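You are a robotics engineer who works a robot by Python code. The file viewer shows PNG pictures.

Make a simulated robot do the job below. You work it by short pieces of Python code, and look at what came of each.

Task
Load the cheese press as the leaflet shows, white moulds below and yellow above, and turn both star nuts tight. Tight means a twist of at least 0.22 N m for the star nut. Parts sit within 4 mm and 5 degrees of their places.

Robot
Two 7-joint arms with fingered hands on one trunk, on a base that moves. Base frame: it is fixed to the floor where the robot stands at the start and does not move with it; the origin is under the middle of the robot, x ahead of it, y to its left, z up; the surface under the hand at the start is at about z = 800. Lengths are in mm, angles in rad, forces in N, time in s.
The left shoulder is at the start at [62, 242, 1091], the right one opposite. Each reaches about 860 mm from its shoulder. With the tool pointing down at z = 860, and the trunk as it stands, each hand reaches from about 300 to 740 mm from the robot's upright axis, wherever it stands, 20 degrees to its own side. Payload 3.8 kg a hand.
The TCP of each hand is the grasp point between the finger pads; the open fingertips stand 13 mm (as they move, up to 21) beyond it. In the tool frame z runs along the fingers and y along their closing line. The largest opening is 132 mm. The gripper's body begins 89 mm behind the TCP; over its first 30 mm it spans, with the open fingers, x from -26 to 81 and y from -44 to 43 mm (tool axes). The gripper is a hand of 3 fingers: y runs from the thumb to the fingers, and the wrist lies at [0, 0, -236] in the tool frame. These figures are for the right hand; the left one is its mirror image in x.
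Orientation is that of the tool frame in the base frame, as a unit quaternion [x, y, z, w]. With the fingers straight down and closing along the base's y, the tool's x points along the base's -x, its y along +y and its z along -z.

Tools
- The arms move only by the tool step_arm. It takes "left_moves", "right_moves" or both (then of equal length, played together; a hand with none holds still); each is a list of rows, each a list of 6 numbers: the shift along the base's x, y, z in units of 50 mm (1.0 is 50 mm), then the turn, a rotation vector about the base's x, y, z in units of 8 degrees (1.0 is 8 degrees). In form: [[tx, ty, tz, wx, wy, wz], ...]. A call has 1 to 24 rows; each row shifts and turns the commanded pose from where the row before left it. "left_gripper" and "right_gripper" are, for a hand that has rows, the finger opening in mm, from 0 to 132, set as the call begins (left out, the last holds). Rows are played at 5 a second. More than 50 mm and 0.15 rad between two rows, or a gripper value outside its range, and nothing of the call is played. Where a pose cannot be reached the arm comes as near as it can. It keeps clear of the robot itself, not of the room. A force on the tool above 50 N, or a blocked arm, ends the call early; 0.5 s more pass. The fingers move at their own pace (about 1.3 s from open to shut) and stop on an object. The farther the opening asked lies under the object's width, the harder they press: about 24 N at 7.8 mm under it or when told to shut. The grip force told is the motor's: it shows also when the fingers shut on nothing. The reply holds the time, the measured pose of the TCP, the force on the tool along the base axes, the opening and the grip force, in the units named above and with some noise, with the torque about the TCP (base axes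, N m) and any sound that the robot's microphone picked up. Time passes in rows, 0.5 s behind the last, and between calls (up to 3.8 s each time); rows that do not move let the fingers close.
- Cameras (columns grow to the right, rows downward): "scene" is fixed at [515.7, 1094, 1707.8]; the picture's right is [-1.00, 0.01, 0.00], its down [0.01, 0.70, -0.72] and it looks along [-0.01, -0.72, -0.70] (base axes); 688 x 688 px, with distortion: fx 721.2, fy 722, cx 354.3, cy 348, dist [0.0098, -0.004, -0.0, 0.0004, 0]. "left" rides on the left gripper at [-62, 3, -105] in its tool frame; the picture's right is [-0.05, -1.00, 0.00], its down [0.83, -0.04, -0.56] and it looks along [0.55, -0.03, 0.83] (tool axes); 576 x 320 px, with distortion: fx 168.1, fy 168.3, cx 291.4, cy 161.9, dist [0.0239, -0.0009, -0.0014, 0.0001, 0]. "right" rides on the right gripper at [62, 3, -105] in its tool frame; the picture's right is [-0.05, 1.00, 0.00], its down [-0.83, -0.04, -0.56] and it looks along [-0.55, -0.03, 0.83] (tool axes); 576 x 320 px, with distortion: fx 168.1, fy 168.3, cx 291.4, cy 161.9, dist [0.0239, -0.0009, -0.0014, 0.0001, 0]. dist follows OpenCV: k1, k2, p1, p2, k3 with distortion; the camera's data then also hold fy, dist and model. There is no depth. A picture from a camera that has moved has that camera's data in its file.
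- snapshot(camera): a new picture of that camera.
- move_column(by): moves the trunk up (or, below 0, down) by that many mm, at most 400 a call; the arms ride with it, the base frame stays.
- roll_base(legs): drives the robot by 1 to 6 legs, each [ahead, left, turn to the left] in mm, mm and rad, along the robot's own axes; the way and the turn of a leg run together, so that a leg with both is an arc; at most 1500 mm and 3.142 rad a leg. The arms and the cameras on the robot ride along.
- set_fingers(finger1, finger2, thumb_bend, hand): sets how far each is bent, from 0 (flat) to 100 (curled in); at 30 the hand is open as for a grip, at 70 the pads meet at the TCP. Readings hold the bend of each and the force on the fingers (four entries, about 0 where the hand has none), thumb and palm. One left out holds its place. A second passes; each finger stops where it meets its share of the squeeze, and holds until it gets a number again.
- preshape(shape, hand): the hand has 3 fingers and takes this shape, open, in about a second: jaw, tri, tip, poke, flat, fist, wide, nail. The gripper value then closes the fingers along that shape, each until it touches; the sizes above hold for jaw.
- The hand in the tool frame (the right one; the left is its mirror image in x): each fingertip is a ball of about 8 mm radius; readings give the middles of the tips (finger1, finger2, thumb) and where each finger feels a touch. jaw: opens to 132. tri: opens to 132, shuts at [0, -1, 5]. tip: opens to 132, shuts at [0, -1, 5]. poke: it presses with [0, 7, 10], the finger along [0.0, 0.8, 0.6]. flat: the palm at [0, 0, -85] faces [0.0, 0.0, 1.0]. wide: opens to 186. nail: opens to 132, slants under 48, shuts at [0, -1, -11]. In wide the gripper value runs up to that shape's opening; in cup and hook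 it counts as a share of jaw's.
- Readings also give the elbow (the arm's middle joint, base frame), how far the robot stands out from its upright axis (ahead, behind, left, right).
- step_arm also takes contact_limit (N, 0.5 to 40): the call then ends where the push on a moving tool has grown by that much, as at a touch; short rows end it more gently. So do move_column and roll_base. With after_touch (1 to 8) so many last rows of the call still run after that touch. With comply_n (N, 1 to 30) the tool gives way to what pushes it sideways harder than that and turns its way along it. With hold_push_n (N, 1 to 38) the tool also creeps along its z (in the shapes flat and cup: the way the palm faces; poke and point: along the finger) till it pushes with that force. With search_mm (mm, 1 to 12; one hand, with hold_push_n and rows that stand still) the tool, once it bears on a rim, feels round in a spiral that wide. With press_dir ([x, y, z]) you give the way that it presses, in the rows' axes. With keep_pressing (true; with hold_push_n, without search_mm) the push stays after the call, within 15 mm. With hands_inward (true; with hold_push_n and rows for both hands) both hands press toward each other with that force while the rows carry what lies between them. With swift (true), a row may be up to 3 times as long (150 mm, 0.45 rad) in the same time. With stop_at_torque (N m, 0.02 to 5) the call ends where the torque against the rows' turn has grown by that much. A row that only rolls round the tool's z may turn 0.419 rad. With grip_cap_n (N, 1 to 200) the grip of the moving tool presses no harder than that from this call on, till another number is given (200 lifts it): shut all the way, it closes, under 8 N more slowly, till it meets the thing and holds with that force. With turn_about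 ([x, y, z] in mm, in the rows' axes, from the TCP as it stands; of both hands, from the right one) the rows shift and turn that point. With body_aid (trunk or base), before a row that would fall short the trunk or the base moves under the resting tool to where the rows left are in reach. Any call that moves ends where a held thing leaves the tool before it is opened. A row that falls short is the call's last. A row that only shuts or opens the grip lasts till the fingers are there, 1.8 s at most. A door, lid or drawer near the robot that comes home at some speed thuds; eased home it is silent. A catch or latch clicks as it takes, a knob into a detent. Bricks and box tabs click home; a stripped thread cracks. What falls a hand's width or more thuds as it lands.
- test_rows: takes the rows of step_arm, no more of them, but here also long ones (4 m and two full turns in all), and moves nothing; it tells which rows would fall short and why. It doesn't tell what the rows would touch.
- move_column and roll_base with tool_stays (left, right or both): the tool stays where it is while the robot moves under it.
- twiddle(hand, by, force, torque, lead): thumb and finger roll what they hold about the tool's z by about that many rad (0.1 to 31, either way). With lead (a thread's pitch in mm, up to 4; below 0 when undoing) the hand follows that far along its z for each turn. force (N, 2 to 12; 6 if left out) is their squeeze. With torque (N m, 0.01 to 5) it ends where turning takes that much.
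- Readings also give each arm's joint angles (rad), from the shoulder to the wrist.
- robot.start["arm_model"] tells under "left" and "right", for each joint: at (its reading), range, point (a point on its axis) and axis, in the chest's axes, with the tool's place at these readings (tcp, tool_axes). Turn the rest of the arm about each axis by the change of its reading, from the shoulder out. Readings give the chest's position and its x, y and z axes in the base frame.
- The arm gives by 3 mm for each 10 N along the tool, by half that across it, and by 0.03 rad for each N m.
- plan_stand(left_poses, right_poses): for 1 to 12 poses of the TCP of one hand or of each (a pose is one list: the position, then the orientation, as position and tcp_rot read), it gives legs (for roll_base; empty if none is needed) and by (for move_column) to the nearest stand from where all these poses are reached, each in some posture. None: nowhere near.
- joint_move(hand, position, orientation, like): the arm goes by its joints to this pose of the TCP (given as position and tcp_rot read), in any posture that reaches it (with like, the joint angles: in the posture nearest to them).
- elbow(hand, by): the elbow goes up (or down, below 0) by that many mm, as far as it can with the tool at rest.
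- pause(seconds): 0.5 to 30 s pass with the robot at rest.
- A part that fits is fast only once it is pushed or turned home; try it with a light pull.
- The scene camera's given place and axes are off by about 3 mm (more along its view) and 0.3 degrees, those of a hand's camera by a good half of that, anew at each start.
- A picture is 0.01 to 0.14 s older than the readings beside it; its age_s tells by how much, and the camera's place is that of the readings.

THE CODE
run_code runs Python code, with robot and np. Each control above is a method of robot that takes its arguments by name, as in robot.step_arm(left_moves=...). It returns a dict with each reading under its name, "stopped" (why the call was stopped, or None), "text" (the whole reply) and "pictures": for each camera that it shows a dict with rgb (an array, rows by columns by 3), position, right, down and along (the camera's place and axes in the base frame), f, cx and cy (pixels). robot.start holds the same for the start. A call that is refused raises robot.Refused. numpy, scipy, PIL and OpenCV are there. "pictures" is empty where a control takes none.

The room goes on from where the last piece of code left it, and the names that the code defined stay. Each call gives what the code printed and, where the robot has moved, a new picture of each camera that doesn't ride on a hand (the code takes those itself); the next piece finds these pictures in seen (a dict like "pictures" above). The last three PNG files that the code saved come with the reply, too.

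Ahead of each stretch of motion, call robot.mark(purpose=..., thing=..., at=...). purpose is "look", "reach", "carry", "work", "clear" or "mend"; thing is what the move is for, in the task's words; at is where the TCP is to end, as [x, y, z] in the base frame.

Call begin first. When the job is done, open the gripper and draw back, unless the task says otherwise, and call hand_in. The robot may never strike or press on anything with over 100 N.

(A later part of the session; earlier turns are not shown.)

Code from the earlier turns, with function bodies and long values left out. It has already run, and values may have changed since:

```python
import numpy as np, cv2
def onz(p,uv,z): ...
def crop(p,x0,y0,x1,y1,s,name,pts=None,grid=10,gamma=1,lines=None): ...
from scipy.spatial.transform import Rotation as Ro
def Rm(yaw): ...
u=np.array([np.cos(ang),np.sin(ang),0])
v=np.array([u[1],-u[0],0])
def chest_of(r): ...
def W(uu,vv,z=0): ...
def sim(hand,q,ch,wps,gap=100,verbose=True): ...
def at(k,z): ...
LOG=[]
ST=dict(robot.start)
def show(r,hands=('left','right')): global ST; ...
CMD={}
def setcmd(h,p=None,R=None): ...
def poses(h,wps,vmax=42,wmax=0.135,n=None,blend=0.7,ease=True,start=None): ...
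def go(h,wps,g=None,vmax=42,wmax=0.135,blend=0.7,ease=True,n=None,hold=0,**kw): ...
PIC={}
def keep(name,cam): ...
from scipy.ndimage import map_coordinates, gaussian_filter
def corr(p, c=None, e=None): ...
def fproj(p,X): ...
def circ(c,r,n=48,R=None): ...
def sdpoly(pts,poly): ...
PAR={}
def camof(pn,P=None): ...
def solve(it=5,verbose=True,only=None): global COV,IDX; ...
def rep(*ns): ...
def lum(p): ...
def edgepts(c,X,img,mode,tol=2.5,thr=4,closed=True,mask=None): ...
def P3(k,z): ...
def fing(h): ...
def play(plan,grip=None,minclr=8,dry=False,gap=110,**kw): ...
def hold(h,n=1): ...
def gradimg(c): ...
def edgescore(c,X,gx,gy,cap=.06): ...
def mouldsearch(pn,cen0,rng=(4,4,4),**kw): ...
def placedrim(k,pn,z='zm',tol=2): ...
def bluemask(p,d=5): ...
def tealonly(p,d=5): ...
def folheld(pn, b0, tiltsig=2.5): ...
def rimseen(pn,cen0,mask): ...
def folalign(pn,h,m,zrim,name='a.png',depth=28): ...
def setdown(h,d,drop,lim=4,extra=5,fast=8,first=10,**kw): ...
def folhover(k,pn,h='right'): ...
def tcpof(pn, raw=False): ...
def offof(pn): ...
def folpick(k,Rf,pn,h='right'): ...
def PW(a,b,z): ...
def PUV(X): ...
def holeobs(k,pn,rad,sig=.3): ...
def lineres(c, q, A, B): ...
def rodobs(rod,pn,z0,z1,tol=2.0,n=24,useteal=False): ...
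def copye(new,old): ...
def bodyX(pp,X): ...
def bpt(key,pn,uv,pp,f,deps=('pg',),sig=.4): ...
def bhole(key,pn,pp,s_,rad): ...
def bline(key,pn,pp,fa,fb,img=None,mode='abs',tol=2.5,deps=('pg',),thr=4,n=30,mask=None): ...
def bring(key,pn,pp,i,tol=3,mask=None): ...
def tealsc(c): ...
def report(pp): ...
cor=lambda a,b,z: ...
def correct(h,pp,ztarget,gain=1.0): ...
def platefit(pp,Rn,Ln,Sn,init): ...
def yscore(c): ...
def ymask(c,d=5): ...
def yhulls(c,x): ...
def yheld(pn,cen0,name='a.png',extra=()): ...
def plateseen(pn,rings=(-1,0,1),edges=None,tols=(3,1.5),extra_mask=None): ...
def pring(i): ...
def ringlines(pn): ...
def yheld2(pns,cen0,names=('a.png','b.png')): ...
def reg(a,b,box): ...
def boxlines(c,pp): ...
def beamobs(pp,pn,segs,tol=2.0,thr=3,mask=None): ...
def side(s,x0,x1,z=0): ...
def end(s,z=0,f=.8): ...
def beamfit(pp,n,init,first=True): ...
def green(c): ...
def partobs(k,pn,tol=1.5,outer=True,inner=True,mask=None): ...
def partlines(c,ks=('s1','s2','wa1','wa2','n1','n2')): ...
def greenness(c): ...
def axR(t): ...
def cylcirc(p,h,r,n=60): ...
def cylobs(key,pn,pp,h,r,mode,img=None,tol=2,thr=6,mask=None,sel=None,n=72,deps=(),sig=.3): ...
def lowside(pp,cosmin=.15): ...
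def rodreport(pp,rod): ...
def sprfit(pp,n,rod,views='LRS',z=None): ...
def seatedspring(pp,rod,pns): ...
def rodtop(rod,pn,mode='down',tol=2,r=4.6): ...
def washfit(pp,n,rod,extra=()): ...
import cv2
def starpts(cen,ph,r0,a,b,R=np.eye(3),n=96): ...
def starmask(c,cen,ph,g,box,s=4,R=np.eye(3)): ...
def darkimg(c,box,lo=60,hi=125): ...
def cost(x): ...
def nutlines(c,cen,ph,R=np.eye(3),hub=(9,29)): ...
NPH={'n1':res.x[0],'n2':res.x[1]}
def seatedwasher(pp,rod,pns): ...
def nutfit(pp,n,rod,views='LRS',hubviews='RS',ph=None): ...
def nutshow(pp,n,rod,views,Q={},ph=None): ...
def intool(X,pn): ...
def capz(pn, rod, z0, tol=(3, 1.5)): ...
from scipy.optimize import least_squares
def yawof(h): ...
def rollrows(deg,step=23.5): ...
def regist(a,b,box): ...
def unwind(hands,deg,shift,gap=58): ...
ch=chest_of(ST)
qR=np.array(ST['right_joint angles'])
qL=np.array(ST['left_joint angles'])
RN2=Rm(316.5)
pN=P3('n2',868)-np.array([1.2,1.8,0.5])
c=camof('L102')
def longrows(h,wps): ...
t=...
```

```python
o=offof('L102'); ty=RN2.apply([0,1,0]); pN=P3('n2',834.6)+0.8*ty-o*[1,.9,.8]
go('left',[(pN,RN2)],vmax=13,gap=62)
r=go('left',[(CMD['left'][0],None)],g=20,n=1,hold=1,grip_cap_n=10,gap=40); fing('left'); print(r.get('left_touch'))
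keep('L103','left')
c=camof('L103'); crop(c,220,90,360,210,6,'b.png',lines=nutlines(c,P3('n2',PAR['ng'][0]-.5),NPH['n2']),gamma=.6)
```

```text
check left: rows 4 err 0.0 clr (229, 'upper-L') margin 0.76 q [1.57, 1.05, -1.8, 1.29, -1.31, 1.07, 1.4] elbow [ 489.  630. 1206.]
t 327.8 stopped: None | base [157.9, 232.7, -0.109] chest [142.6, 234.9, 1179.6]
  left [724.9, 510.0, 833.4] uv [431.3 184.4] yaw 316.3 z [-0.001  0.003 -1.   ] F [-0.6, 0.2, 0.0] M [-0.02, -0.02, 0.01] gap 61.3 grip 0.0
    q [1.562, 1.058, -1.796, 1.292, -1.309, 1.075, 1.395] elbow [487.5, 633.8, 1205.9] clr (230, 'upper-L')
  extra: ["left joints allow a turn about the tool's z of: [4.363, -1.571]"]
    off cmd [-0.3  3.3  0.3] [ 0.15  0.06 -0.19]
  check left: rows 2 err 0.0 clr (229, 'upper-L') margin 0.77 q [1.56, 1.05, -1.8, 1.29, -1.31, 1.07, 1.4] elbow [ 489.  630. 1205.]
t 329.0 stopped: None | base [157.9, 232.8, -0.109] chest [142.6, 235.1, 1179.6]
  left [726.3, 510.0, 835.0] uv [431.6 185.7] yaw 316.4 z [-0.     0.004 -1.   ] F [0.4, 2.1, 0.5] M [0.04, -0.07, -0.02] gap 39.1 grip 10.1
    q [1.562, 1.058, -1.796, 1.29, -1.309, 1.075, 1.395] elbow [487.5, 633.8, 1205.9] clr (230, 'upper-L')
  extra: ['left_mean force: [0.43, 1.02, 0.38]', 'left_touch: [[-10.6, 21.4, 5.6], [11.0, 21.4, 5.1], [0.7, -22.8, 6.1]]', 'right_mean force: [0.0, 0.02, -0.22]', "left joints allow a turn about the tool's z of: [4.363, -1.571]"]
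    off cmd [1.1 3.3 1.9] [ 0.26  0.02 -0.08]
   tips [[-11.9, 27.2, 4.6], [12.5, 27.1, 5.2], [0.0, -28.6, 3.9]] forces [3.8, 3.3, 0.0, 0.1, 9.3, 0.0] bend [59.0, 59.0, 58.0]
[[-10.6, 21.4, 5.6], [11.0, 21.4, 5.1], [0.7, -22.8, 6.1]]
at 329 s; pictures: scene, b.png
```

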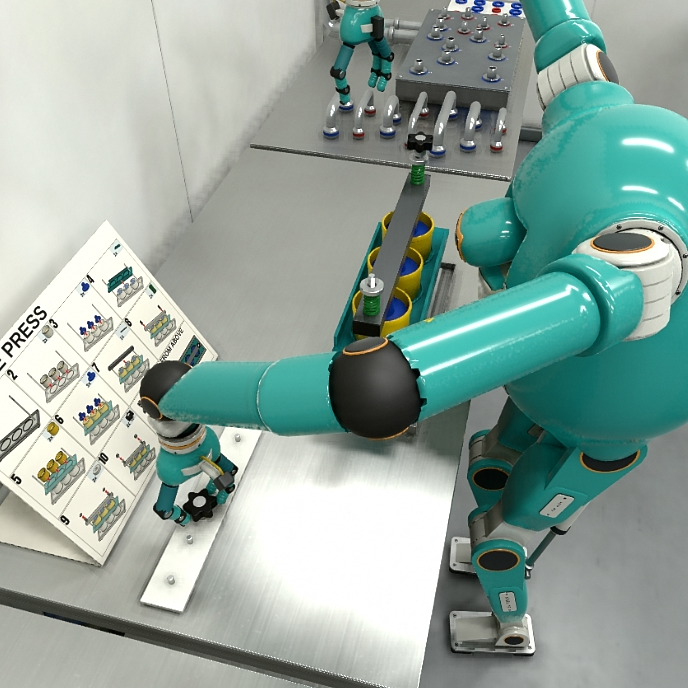

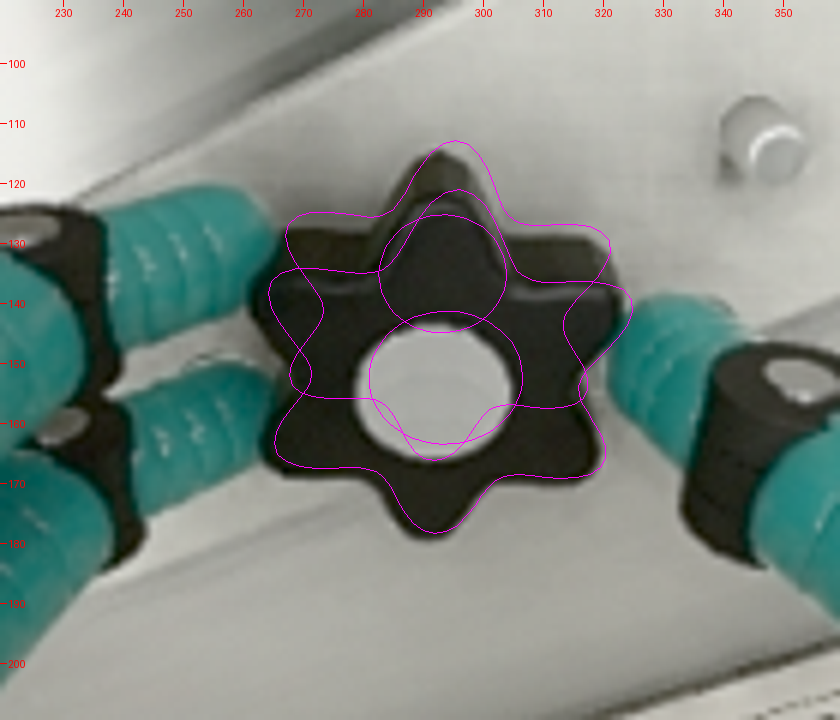

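```python
RNL=Rm(330)
robot.mark(purpose='carry',thing='star nut',at=[float(x) for x in P3('rodL',1108)])
pH=P3('rodL',1122.5)-np.array([0.2,1.5,0]); p0=CMD['left'][0]
psl=poses('left',[(p0+[0,0,50],RN2),(W(385,165,1000),RN2),(W(275,85,1145),Rm(324)),(pH+[0,0,30],RNL),(pH,RNL)],vmax=40,blend=.6); psl+=[psl[-1]]
psr=poses('right',[(W(-205,30,1160),Rm(10)),(P3('rodR',1140),Rm(22.4))],n=len(psl)-3)
r=play({'left':psl,'right':psr},{'right':60},gap=58,minclr=8); fing('left'); print(ST.get('left_touch'))
keep('L104','left'); keep('R104','right'); keep('S104','scene')
seatedspring('spL','rodL',[('S102',0),('L104',0),('S104',0)])
seatedwasher('wsL','rodL',[('S96','full'),('S102','full'),('L104','low'),('S104','low')])
d=nutfit('np3',104,'rodL',views='LS',hubviews='S'); crop(PIC['R104'],220,70,360,210,6,'c.png',gamma=.7)
```

```text
check left: rows 16 err 0.0 clr (28, 'finger-L') margin 0.37 q [2.3, 1.14, -1.61, 2.14, -0.97, 1.4, 2.52] elbow [ 431.  604. 1392.]
  check right: rows 16 err 0.0 clr (40, 'finger-R') margin 0.16 q [2.62, 1.62, -1.94, 2.35, 2.23, -1.52, 2.18] elbow [ 211. -273. 1374.]
t 332.6 stopped: None | base [157.9, 232.7, -0.109] chest [142.7, 234.8, 1179.5]
  left [484.5, 314.0, 1125.1] uv [181.1   1. ] yaw 330.0 z [ 0.002 -0.001 -1.   ] F [-0.3, 0.0, -0.7] M [0.01, -0.01, 0.0] gap 36.4 grip 10.3
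    q [2.304, 1.152, -1.607, 2.147, -0.962, 1.407, 2.519] elbow [429.2, 608.7, 1393.9] clr (23, 'finger-L')
  right [395.0, -33.8, 1138.7] uv [-178.     1.8] yaw 22.3 z [ 0.004  0.001 -1.   ] F [0.5, 0.2, 0.1] M [0.0, -0.02, -0.02] gap 59.5 grip 0.1
    q [2.616, 1.618, -1.932, 2.36, 2.224, -1.511, 2.187] elbow [215.1, -273.5, 1376.3] clr (41, 'finger-R')
  extra: ['left_touch: [[-8.2, 20.0, 5.1], [11.4, 19.6, 5.0], [0.4, -20.7, 4.1]]', "left joints allow a turn about the tool's z of: [5.76, -0.524]", "right joints allow a turn about the tool's z of: [0.873, -5.236]"]
    off cmd [1.6 2.8 2.6] [-0.03 -0.11 -0.02]
    off cmd [ 2.3  1.1 -1.3] [ 0.04 -0.22 -0.14]
   tips [[-12.1, 25.2, 5.2], [12.0, 24.6, 4.7], [-0.6, -27.0, 3.7]] forces [4.3, 4.5, 0.0, 0.0, 9.1, 0.1] bend [60.0, 60.0, 59.0]
[[-8.2, 20.0, 5.1], [11.4, 19.6, 5.0], [0.4, -20.7, 4.1]]
bottom [ 482.6  312.9 1023.2] off u,v 0.03 -0.56 tilt deg u,v [-0.2  0.2]
spL [ 482.6  312.9 1023.2    2.    -3.4] +- [0.2 0.5 0.6 2.8 2.8]
bottom [ 482.5  314.1 1063.2] off u,v 1.13 -0.97 tilt deg u,v [ 0.1 -0. ]
wsL [ 4.8250e+02  3.1410e+02  1.0632e+03 -4.0000e-01  1.2000e+00] +- [0.2 0.4 0.5 3.  3. ]
bottom [ 485.6  312.9 1096.7] off u,v 0.8 2.28 tilt deg u,v [1.3 0.4]
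np3 [ 485.6  312.9 1096.7   12.2   20.4] +- [ 0.4  0.7  0.6 13.9 17.2]
hub [11.4 29.9] +- [0.3 0.3]
at 333 s; pictures: scene, a.png, b.png, c.png
```

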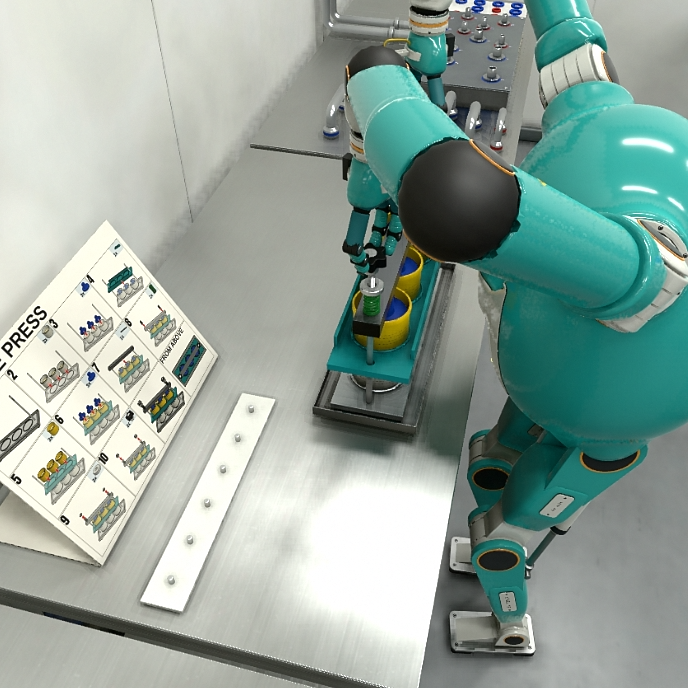

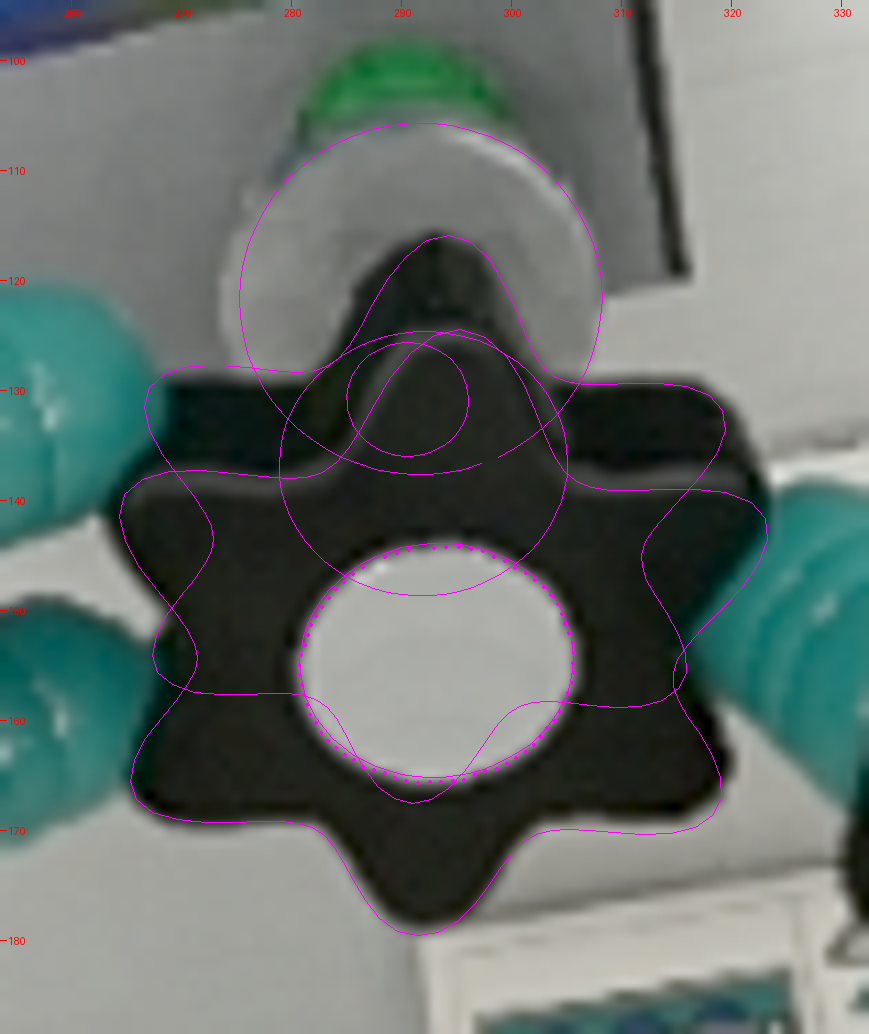

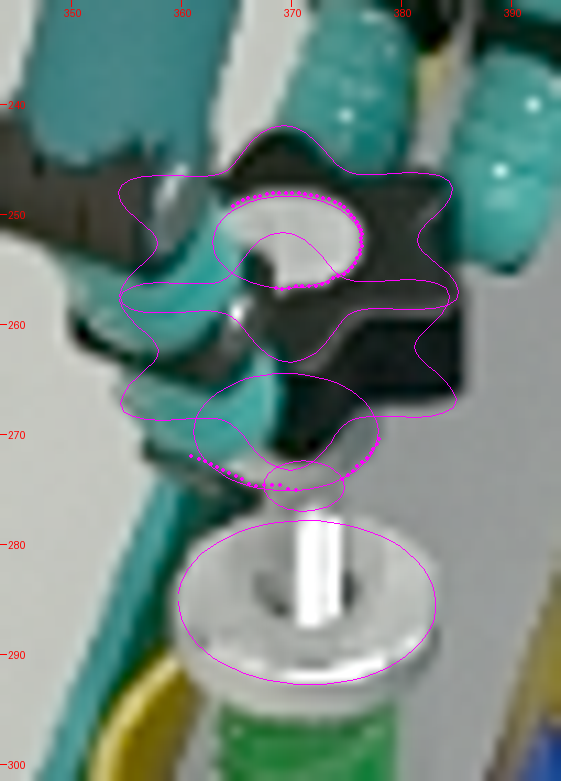

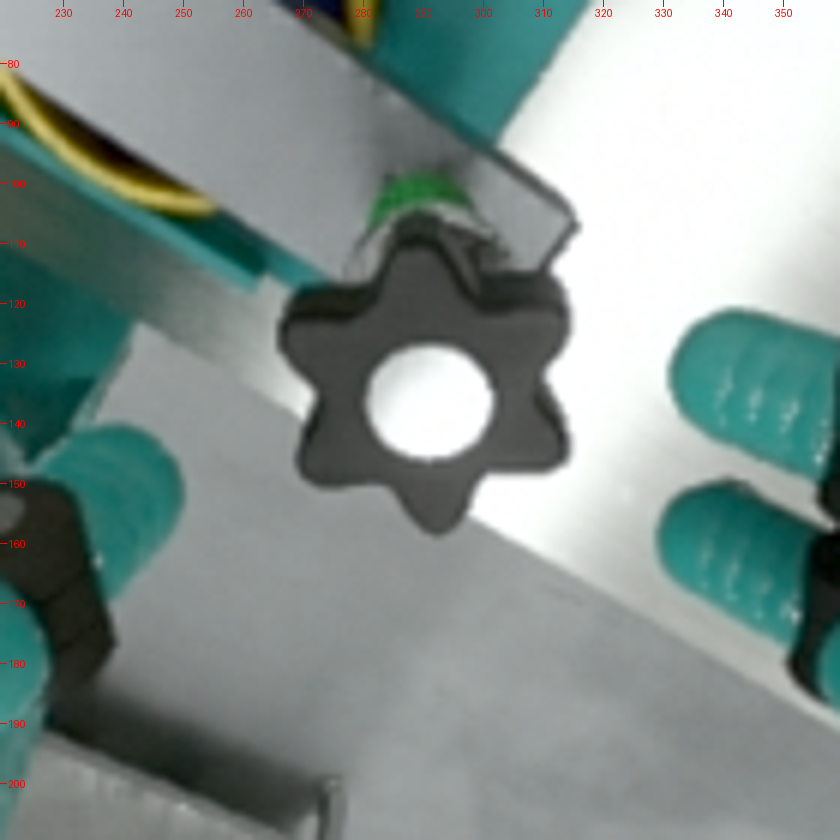

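```python
p_=CMD['left'][0]-2.2*v-0.6*u
ps=[(p_-[0,0,z_],RNL) for z_ in(1.5,4,6.5,8.5,10.5,13,15.5,17.5,19.5,21)]
r=play({'left':ps},gap=44,minclr=-99,contact_limit=3.5); fing('left'); print(r.get('left_touch'))
keep('L105','left'); keep('S105','scene')
seatedspring('spL','rodL',[('L105',0)]); seatedwasher('wsL','rodL',[('L105','low')])
d=nutfit('np4',105,'rodL',views='LS',hubviews='S')
```

```text
check left: rows 10 err 0.0 clr (12, 'finger-L') margin 0.33 q [2.27, 1.13, -1.63, 2.18, -1.01, 1.35, 2.55] elbow [ 436.  603. 1387.]
t 334.9 stopped: stopped in row 9 (left hand): the force on the tool changed by as much as was asked; the commanded pose now lies on the row's line, as far along as the tool got | base [157.9, 232.7, -0.109] chest [142.5, 234.9, 1179.5]
  left [480.4, 314.3, 1107.2] uv [180.4  -3.1] yaw 330.1 z [ 0.003  0.005 -1.   ] F [-0.7, -0.2, -0.6] M [0.13, -0.05, 0.02] gap 36.1 grip 9.9
    q [2.279, 1.145, -1.62, 2.182, -0.998, 1.372, 2.545] elbow [429.8, 608.6, 1389.0] clr (12, 'finger-L')
  extra: ['left_touch: [[-8.2, 21.1, 5.4], [10.5, 19.6, 4.8], [1.2, -21.3, 5.5]]', "left joints allow a turn about the tool's z of: [5.76, -0.524]", "stopped in row 9 (left hand): the force on the tool changed by as much as was asked; the commanded pose now lies on the row's line, as far along as the tool got"]
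    off cmd [-0.3  3.1  0. ] [ 0.3  -0.2   0.09]
   tips [[-11.6, 25.8, 4.9], [12.1, 26.1, 5.0], [-0.6, -27.0, 3.7]] forces [4.7, 5.0, 0.0, 0.1, 10.2, 0.0] bend [59.0, 59.0, 59.0]
[[-8.2, 21.1, 5.4], [10.5, 19.6, 4.8], [1.2, -21.3, 5.5]]
bottom [ 482.7  312.6 1022.9] off u,v -0.25 -0.47 tilt deg u,v [-0.2  0.2]
spL [ 482.7  312.6 1022.9    1.9   -3.4] +- [0.2 0.4 0.5 2.8 2.8]
bottom [ 482.5  314.3 1063.5] off u,v 1.35 -1.03 tilt deg u,v [ 0.1 -0. ]
wsL [ 4.8250e+02  3.1430e+02  1.0635e+03 -3.0000e-01  1.2000e+00] +- [0.2 0.4 0.5 3.  3. ]
bottom [ 482.9  313.1 1079.4] off u,v 0.28 -0.37 tilt deg u,v [-0.1  0. ]
np4 [ 4.8290e+02  3.1310e+02  1.0794e+03 -3.0000e-01 -2.4000e+00] +- [ 0.4  0.6  0.6 15.1 16.5]
hub [11.5 29.8] +- [0.3 0.3]
at 335 s; pictures: scene, a.png, b.png
```

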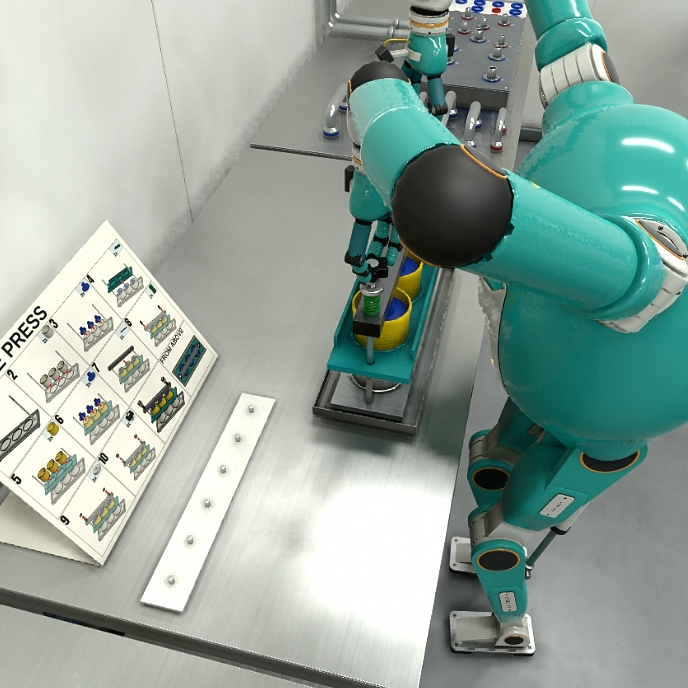

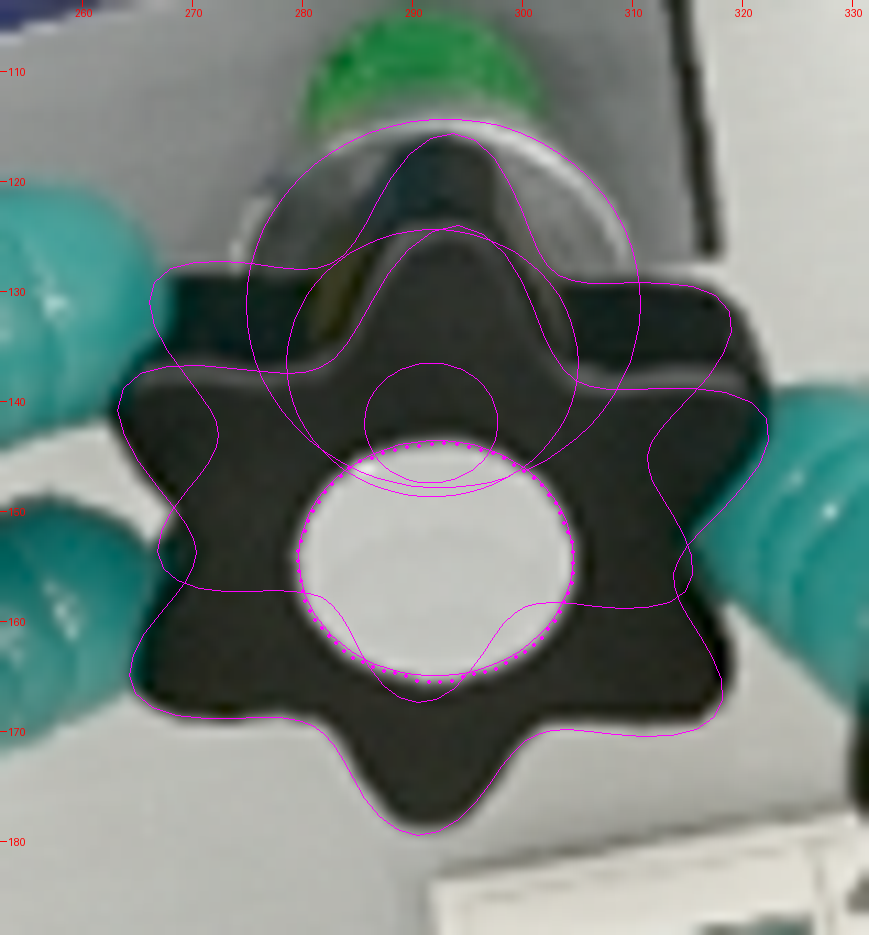

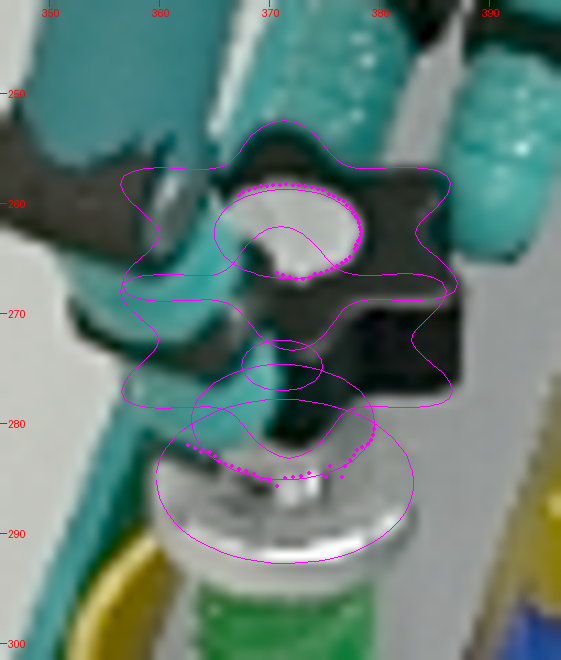

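```python
off=P3('rodL',0)-tcpof('L105'); off[2]=0; print('rod from tcp',off.round(2), intool(PAR['np4'][:3]+[0,0,22],'L105').round(1))
robot.mark(purpose='work',thing='star nut on left rod',at=[float(x) for x in P3('rodL',1098)])
ta=[float(off[0]),float(off[1]),0.]
try:
    r=show(robot.step_arm(left_moves=[[0]*6]*2+rollrows(-300,19)+[[0]*6]*2,hold_push_n=3.5,stop_at_torque=0.15,turn_about=ta),('left',)); fing('left'); print(r.get('left_touch'))
except robot.Refused as e: print('refused',e)
```

```text
rod from tcp [ 2.   -1.27  0.  ] [ 1.9 -0.   7. ]
t 339.2 stopped: None | base [157.9, 232.8, -0.109] chest [142.2, 235.0, 1179.5]
  left [481.2, 311.9, 1106.9] uv [178.3  -1.7] yaw 29.7 z [-0.004 -0.001 -1.   ] F [-3.1, -0.3, 2.5] M [0.07, 0.04, 0.05] gap 36.1 grip 10.2
    q [1.606, 0.918, -0.778, 2.161, -1.218, 1.916, -2.423] elbow [509.2, 589.0, 1233.2] clr (12, 'finger-L')
  extra: ['left_mean force: [-3.38, -0.19, 2.6]', 'left_touch: [[-7.3, 21.1, 4.9], [11.6, 19.8, 6.1], [1.1, -21.1, 4.4]]', 'right_mean force: [0.2, -0.05, -0.31]', "left joints allow a turn about the tool's z of: [0.524, -6.283]"]
   tips [[-12.2, 25.1, 5.0], [12.1, 26.1, 5.0], [0.2, -26.3, 3.8]] forces [4.1, 4.9, 0.0, 0.0, 12.1, 0.0] bend [60.0, 59.0, 59.0]
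[[-7.3, 21.1, 4.9], [11.6, 19.8, 6.1], [1.1, -21.1, 4.4]]
at 339 s; pictures: scene
```

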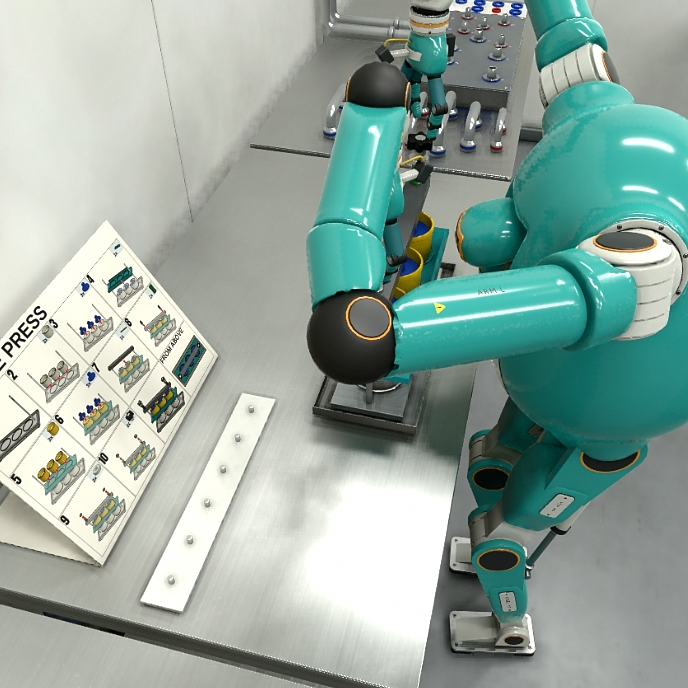

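```python
CMD['left']=(np.array([480.6,308.8,1106.0]),Rm(30))
def capintool(pn,z=None):
    # cap centre in the tool frame, from the hand's own camera (size gives the distance unless z is given)
    p=PIC[pn]; h=p['cam']; c=corr(p,PAR['c_'+h],None); R=Ro.from_quat(p['st'][h+'_tcp_rot']); t=tcpof(pn,raw=True)
    L=lum(c); sub=(L[120:185,262:320]>110).astype(np.uint8); n_,lab,stt,cen=cv2.connectedComponentsWithStats(sub)
    good=[i for i in range(1,n_) if 200<stt[i,4]<700 and stt[i,2]<32 and stt[i,3]<30]
    i=min(good,key=lambda i:np.linalg.norm(cen[i]-[29,28])); uv=cen[i]+[262,120]
    X=onz(c,uv,t[2]+3 if z is None else z)[0]
    for tol in(3,1.5):
        q=edgepts(c,circ(X,9.1,48),L,'down',tol,12)
        x=least_squares(lambda x:np.r_[sdpoly(q,fproj(c,circ(X+x,9.1,72))),(0 if z is None else 10)*(X[2]+x[2]-(z or 0))],[0,0,0],loss='soft_l1',f_scale=.3).x; X=X+x
    return X-t,R.inv().apply(X-t)
print('R104',capintool('R104',1107.4),capintool('R104')); print('L101',capintool('L101'),'L105',capintool('L105'))
dR=capintool('R104',1107.4)[0]; dR[2]+=3.2; print(dR)
L_=[[0]*6,[1.3/50,1.1/50,-1.5/50,0,0,0]]+rollrows(300)
R_=rollrows(240); k=len(L_)-len(R_); w=np.array([.3,.35,.25,.1]) if k==4 else np.ones(k)/k
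R_=R_+[[float(x) for x in np.r_[dR*w_/50,0,0,0]] for w_ in w]; print(len(L_),len(R_))
r=show(robot.step_arm(left_moves=L_,right_moves=R_,left_gripper=58,right_gripper=60))
CMD['left']=(CMD['left'][0]+[1.3,1.1,-1.5],Rm(330)); CMD['right']=(CMD['right'][0]+dR,Rm(262.4))
keep('L106','left'); keep('R106','right'); keep('S106','scene')
print('L',capintool('L106'),'R',capintool('R106'))
crop(PIC['L106'],230,90,350,210,7,'a.png',gamma=.7); crop(PIC['R106'],230,90,350,210,7,'b.png',gamma=.7)
```

```text
R104 (array([ -2.17096282,  -1.59765105, -29.85525029]), array([-2.73155759,  0.63313888, 29.84525535])) (array([ -2.12903332,  -1.58830029, -29.76910244]), array([-2.68887294,  0.64043494, 29.75928001]))
L101 (array([ 0.26850996, -0.17862616,  1.14701653]), array([ 0.32100335, -0.02424341, -1.14717955])) L105 (array([ 2.27127725, -1.28560016, -0.05632294]), array([ 2.60979471, -0.01768688,  0.05743819]))
[ -2.17096282  -1.59765105 -26.65525029]
16 16
t 343.3 stopped: None | base [157.9, 232.7, -0.109] chest [140.8, 235.0, 1180.8]
  left [483.8, 314.9, 1103.7] uv [1.818e+02 1.000e-01] yaw 330.3 z [ 0.001  0.002 -1.   ] F [-0.5, -0.3, 0.6] M [0.0, 0.0, 0.02] gap 58.1 grip 0.0
    q [2.281, 1.129, -1.669, 2.169, -1.0, 1.339, 2.529] elbow [429.7, 602.0, 1393.1] clr (22, 'finger-L')
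  right [390.4, -35.1, 1111.5] uv [-180.4   -2.3] yaw 262.3 z [-0.001  0.002 -1.   ] F [-0.5, 0.5, 1.0] M [0.01, 0.0, 0.0] gap 59.5 grip 0.1
    q [2.176, 1.639, -1.536, 2.416, 2.142, -1.538, -1.927] elbow [228.7, -285.6, 1341.9] clr (23, 'finger-R')
  extra: ["left joints allow a turn about the tool's z of: [5.76, -1.047]", "right joints allow a turn about the tool's z of: [5.061, -1.047]"]
L (array([-0.10346042,  0.80578245,  2.71756713]), array([-0.48999519, -0.65429225, -2.71605723])) R (array([ 1.22650246,  0.87721402, -3.1848137 ]), array([-1.02951678, -1.10263988,  3.18451433]))
at 343 s; pictures: scene, a.png, b.png
```

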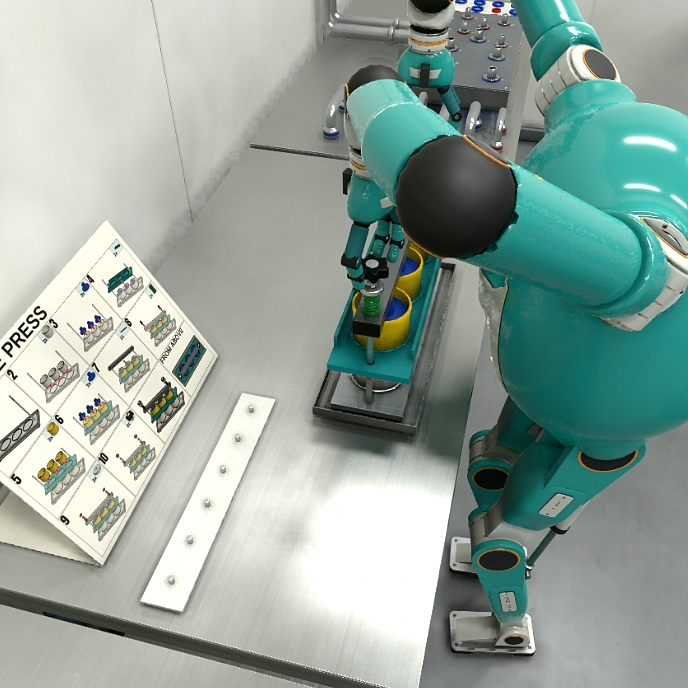

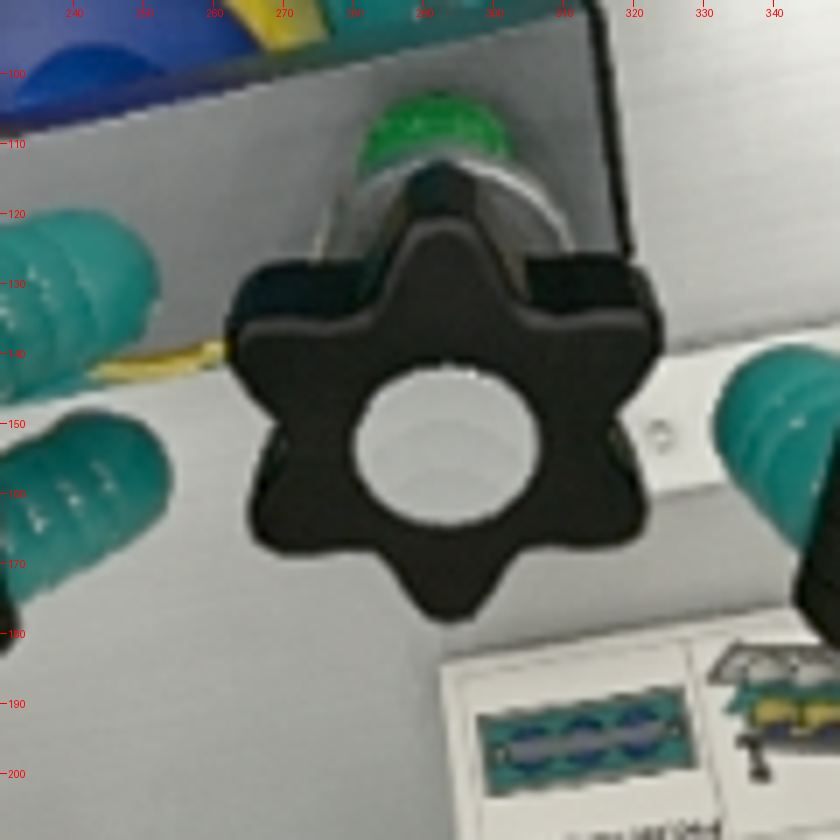

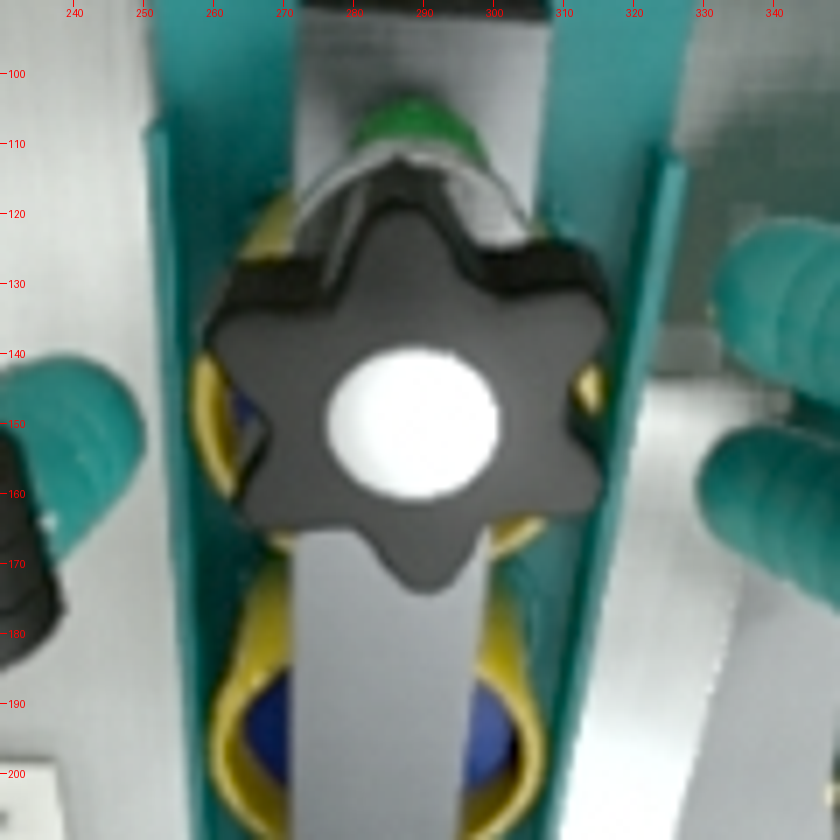

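```python
robot.mark(purpose='work',thing='both star nuts',at=[float(x) for x in P3('rodL',1094)])
sR=np.array([1.0,.7,-6.2])
r=robot.step_arm(right_moves=[[float(x) for x in np.r_[sR/50,0,0,0]]]); CMD['right']=(CMD['right'][0]+sR,CMD['right'][1])
def rolln(deg,n):
    w=np.ones(n)
    if n>=3: w[0]=w[-1]=.6
    return [[0,0,0,0,0,float(deg*x/w.sum()/8)] for x in w]
def brief(r,hands=('left','right')):
    ST.update({k:val for k,val in r.items() if k!='pictures'}); LOG.append({k:val for k,val in r.items() if k!='pictures'})
    print('t',r['time'],'stopped:',r['stopped'],[l for l in r['text'].split('\n') if 'sound' in l.lower() or 'hear' in l.lower()])
    for h in hands: print('  ',h,r[h+'_position'],'yaw %.1f'%yawof(h),'F',r[h+'_contact_force'],r.get(h+'_mean force'),'M',r[h+'_moment'],'gap',r[h+'_finger_gap'],'grip',r[h+'_grasp_force'],'q',np.round(r[h+'_joint angles'],2).tolist(),'elb',round(r[h+'_elbow'][2]))
    return r
def stroke(deg,n=None,cap=12,tq=.15,g=20,tail=0):
    n=n or int(np.ceil(max(abs(x) for x in deg.values())/23.5+.8)); a={}
    for h,x in deg.items(): a[h+'_moves']=[[0]*6]+rolln(-x,n)+[[0]*6]*tail; a[h+'_gripper']=g
    r=robot.step_arm(**a,grip_cap_n=cap,stop_at_torque=tq); brief(r,tuple(deg))
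    for h,x in deg.items(): CMD[h]=(CMD[h][0],Rm(yawof(h)) if r['stopped'] else Ro.from_euler('z',-x,degrees=True)*CMD[h][1])
    return r
r=stroke({'left':300,'right':270},tail=2); fing('left'); fing('right'); print(r.get('left_touch'),r.get('right_touch'))
keep('L107','left'); keep('R107','right')
print('L',capintool('L107'),'R',capintool('R107'))
crop(PIC['L107'],230,90,350,210,7,'a.png',gamma=.7); crop(PIC['R107'],230,90,350,210,7,'b.png',gamma=.7)
```

```text
t 347.9 stopped: None []
   left [481.9, 313.5, 1106.4] yaw 29.7 F [-3.4, 1.1, 5.9] [-2.81, 1.0, 6.07] M [0.01, -0.06, 0.05] gap 35.8 grip 12.0 q [1.73, 1.02, -0.95, 2.17, -1.18, 1.77, -2.48] elb 1272
   right [392.8, -34.6, 1107.6] yaw 352.1 F [0.5, -2.7, 2.3] [0.77, -2.94, 1.61] M [-0.04, 0.02, 0.03] gap 38.1 grip 12.5 q [2.53, 1.63, -1.94, 2.43, 2.14, -1.44, 2.74] elb 1368
   tips [[-11.6, 25.4, 5.0], [12.9, 24.7, 5.1], [0.7, -27.4, 3.8]] forces [4.8, 8.1, 0.0, 0.1, 12.0, 0.0] bend [60.0, 60.0, 59.0]
   tips [[11.7, 26.4, 4.3], [-12.6, 27.0, 5.2], [0.4, -26.1, 3.2]] forces [5.5, 6.8, 0.0, 0.1, 9.6, 0.0] bend [59.0, 59.0, 58.0]
[[-6.8, 20.9, 4.8], [8.5, 21.3, 8.0], [1.9, -21.1, 4.1]] [[10.6, 20.2, 4.4], [-10.2, 22.1, 4.4], [1.1, -20.5, 3.1]]
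L (array([ 1.5941452 ,  0.73140989, -0.43732575]), array([1.74682694, 0.15125304, 0.43958082])) R (array([-0.79915637,  0.04180788,  2.67924982]), array([-0.78126087,  0.06745945, -2.68400058]))
at 348 s; pictures: scene, a.png, b.png
```

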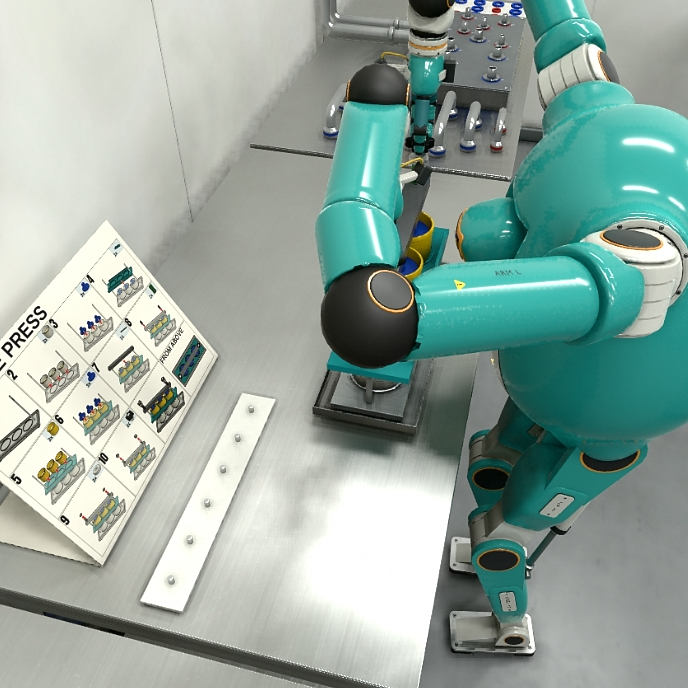

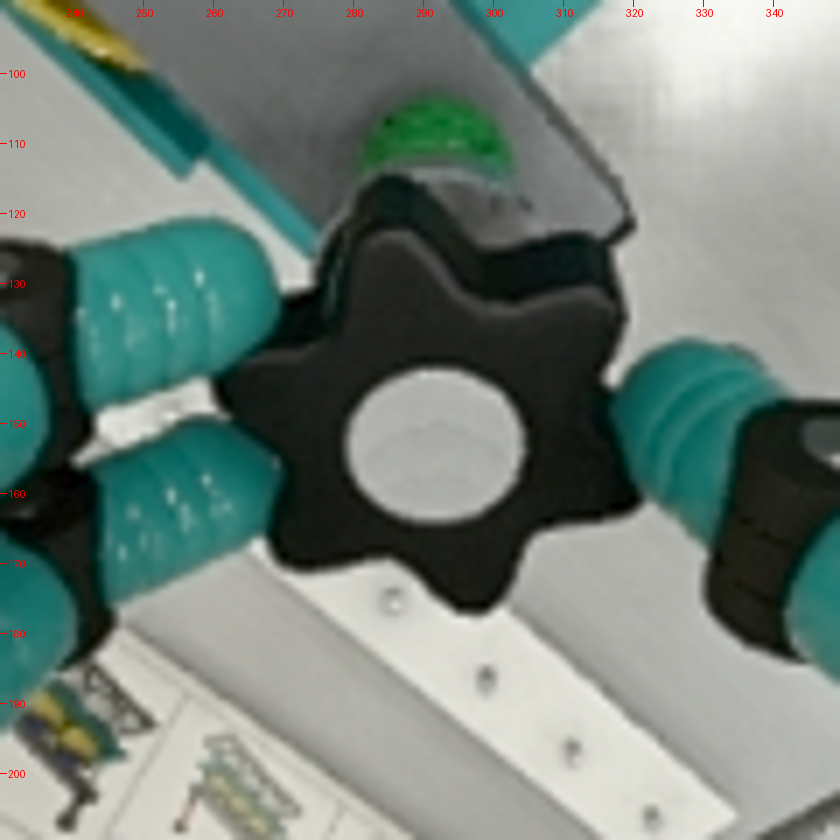

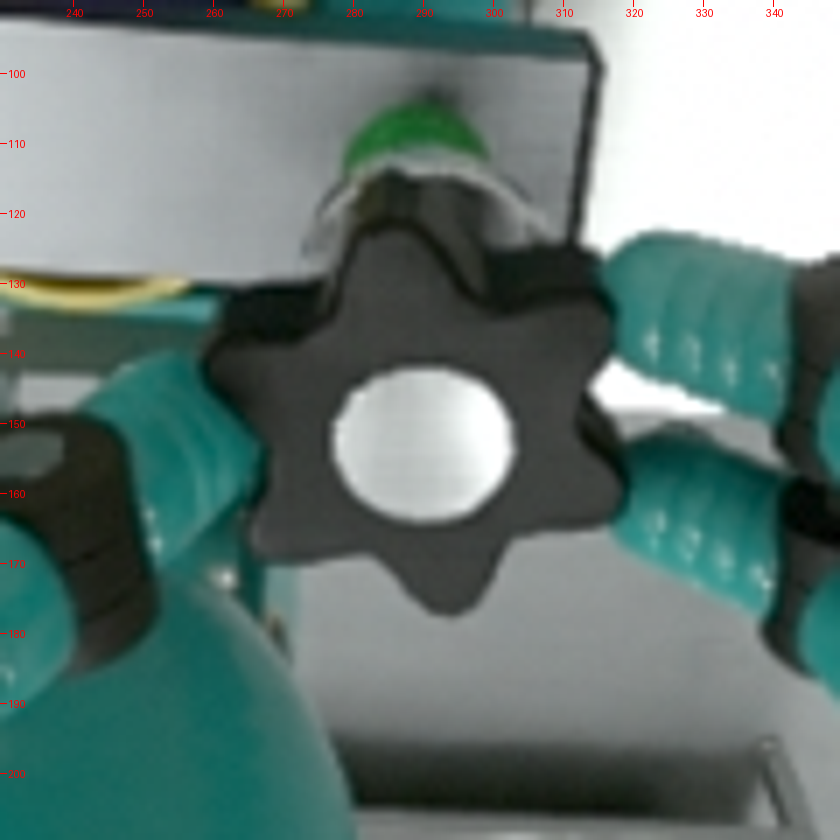

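```python
def unwind(deg,shift,gap=58):
    a={}; n=int(np.ceil(max(deg.values())/23.5+.8))
    for h in deg:
        a[h+'_moves']=[[0]*6,[float(x) for x in np.r_[np.array(shift[h],float)/50,0,0,0]]]+rolln(deg[h],n); a[h+'_gripper']=gap
    r=robot.step_arm(**a)
    for h in deg: CMD[h]=(CMD[h][0]+shift[h],Ro.from_euler('z',deg[h],degrees=True)*CMD[h][1])
    return brief(r,tuple(deg))
IDXP=[107]
def look(hands=('left','right'),pics=True):
    IDXP[0]+=1; n=IDXP[0]; out={}
    for h in hands:
        pn=h[0].upper()+str(n); keep(pn,h)
        try:
            b,t=capintool(pn); out[h]=b; print('  ',pn,'cap-tcp',b.round(1),'tool',t.round(1),'cap z %.1f'%(tcpof(pn,raw=True)[2]+b[2]),'phase %.0f'%nutphase(pn,b))
        except Exception as e: print(pn,'nofit',e)
        if pics: crop(PIC[pn],230,90,350,210,6,'a.png' if h=='left' else 'b.png',gamma=.7)
    return out
def nutphase(pn,b):
    # lobe direction against the tool's x, in degrees (+ is counter-clockwise from above), from the far half of the star's outline
    p=PIC[pn]; h=p['cam']; c=corr(p,PAR['c_'+h],None); M=Ro.from_quat(p['st'][h+'_tcp_rot']).as_matrix(); yw=np.arctan2(M[1,0],M[0,0])
    X=tcpof(pn,raw=True)+b-[0,0,.8]; a=c['rgb'].astype(float); img=a[...,1]+2*np.abs(a[...,1]-a[...,0]); far=yw+(0 if h=='left' else np.pi)
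    t=far+np.radians(np.arange(-60,60,2.)); uv=fproj(c,X+np.c_[19.5*np.cos(t),19.5*np.sin(t),0*t]); val=map_coordinates(img,uv.T[::-1],order=1)
    val=np.minimum(val,np.percentile(val,20)+25)
    z=(-(val-val.mean())*np.exp(6j*(t-yw))).sum(); return np.degrees(np.angle(z))/6
r=unwind({'left':300,'right':300},{'left':[-.5,.5,-3.5],'right':[0,-.5,-2.3]})
o=look()
```

```text
t 353.4 stopped: None []
   left [481.7, 312.5, 1100.6] yaw 330.1 F [-0.1, -0.1, -0.4] None M [0.0, 0.02, -0.01] gap 57.0 grip 0.0 q [2.29, 1.13, -1.67, 2.18, -1.0, 1.33, 2.53] elb 1392
   right [393.8, -35.4, 1103.6] yaw 292.4 F [-0.4, -0.5, -1.0] None M [-0.02, 0.02, 0.01] gap 57.0 grip 0.0 q [2.16, 1.64, -1.52, 2.44, 2.12, -1.52, -2.44] elb 1341
   L108 cap-tcp [0.7 0.4 5.5] tool [ 0.4 -0.7 -5.5] cap z 1107.1 phase 14
   R108 cap-tcp [-0.2  0.1  4.1] tool [-0.2  0.1 -4.1] cap z 1105.4 phase 5
at 353 s; pictures: scene, a.png, b.png
```

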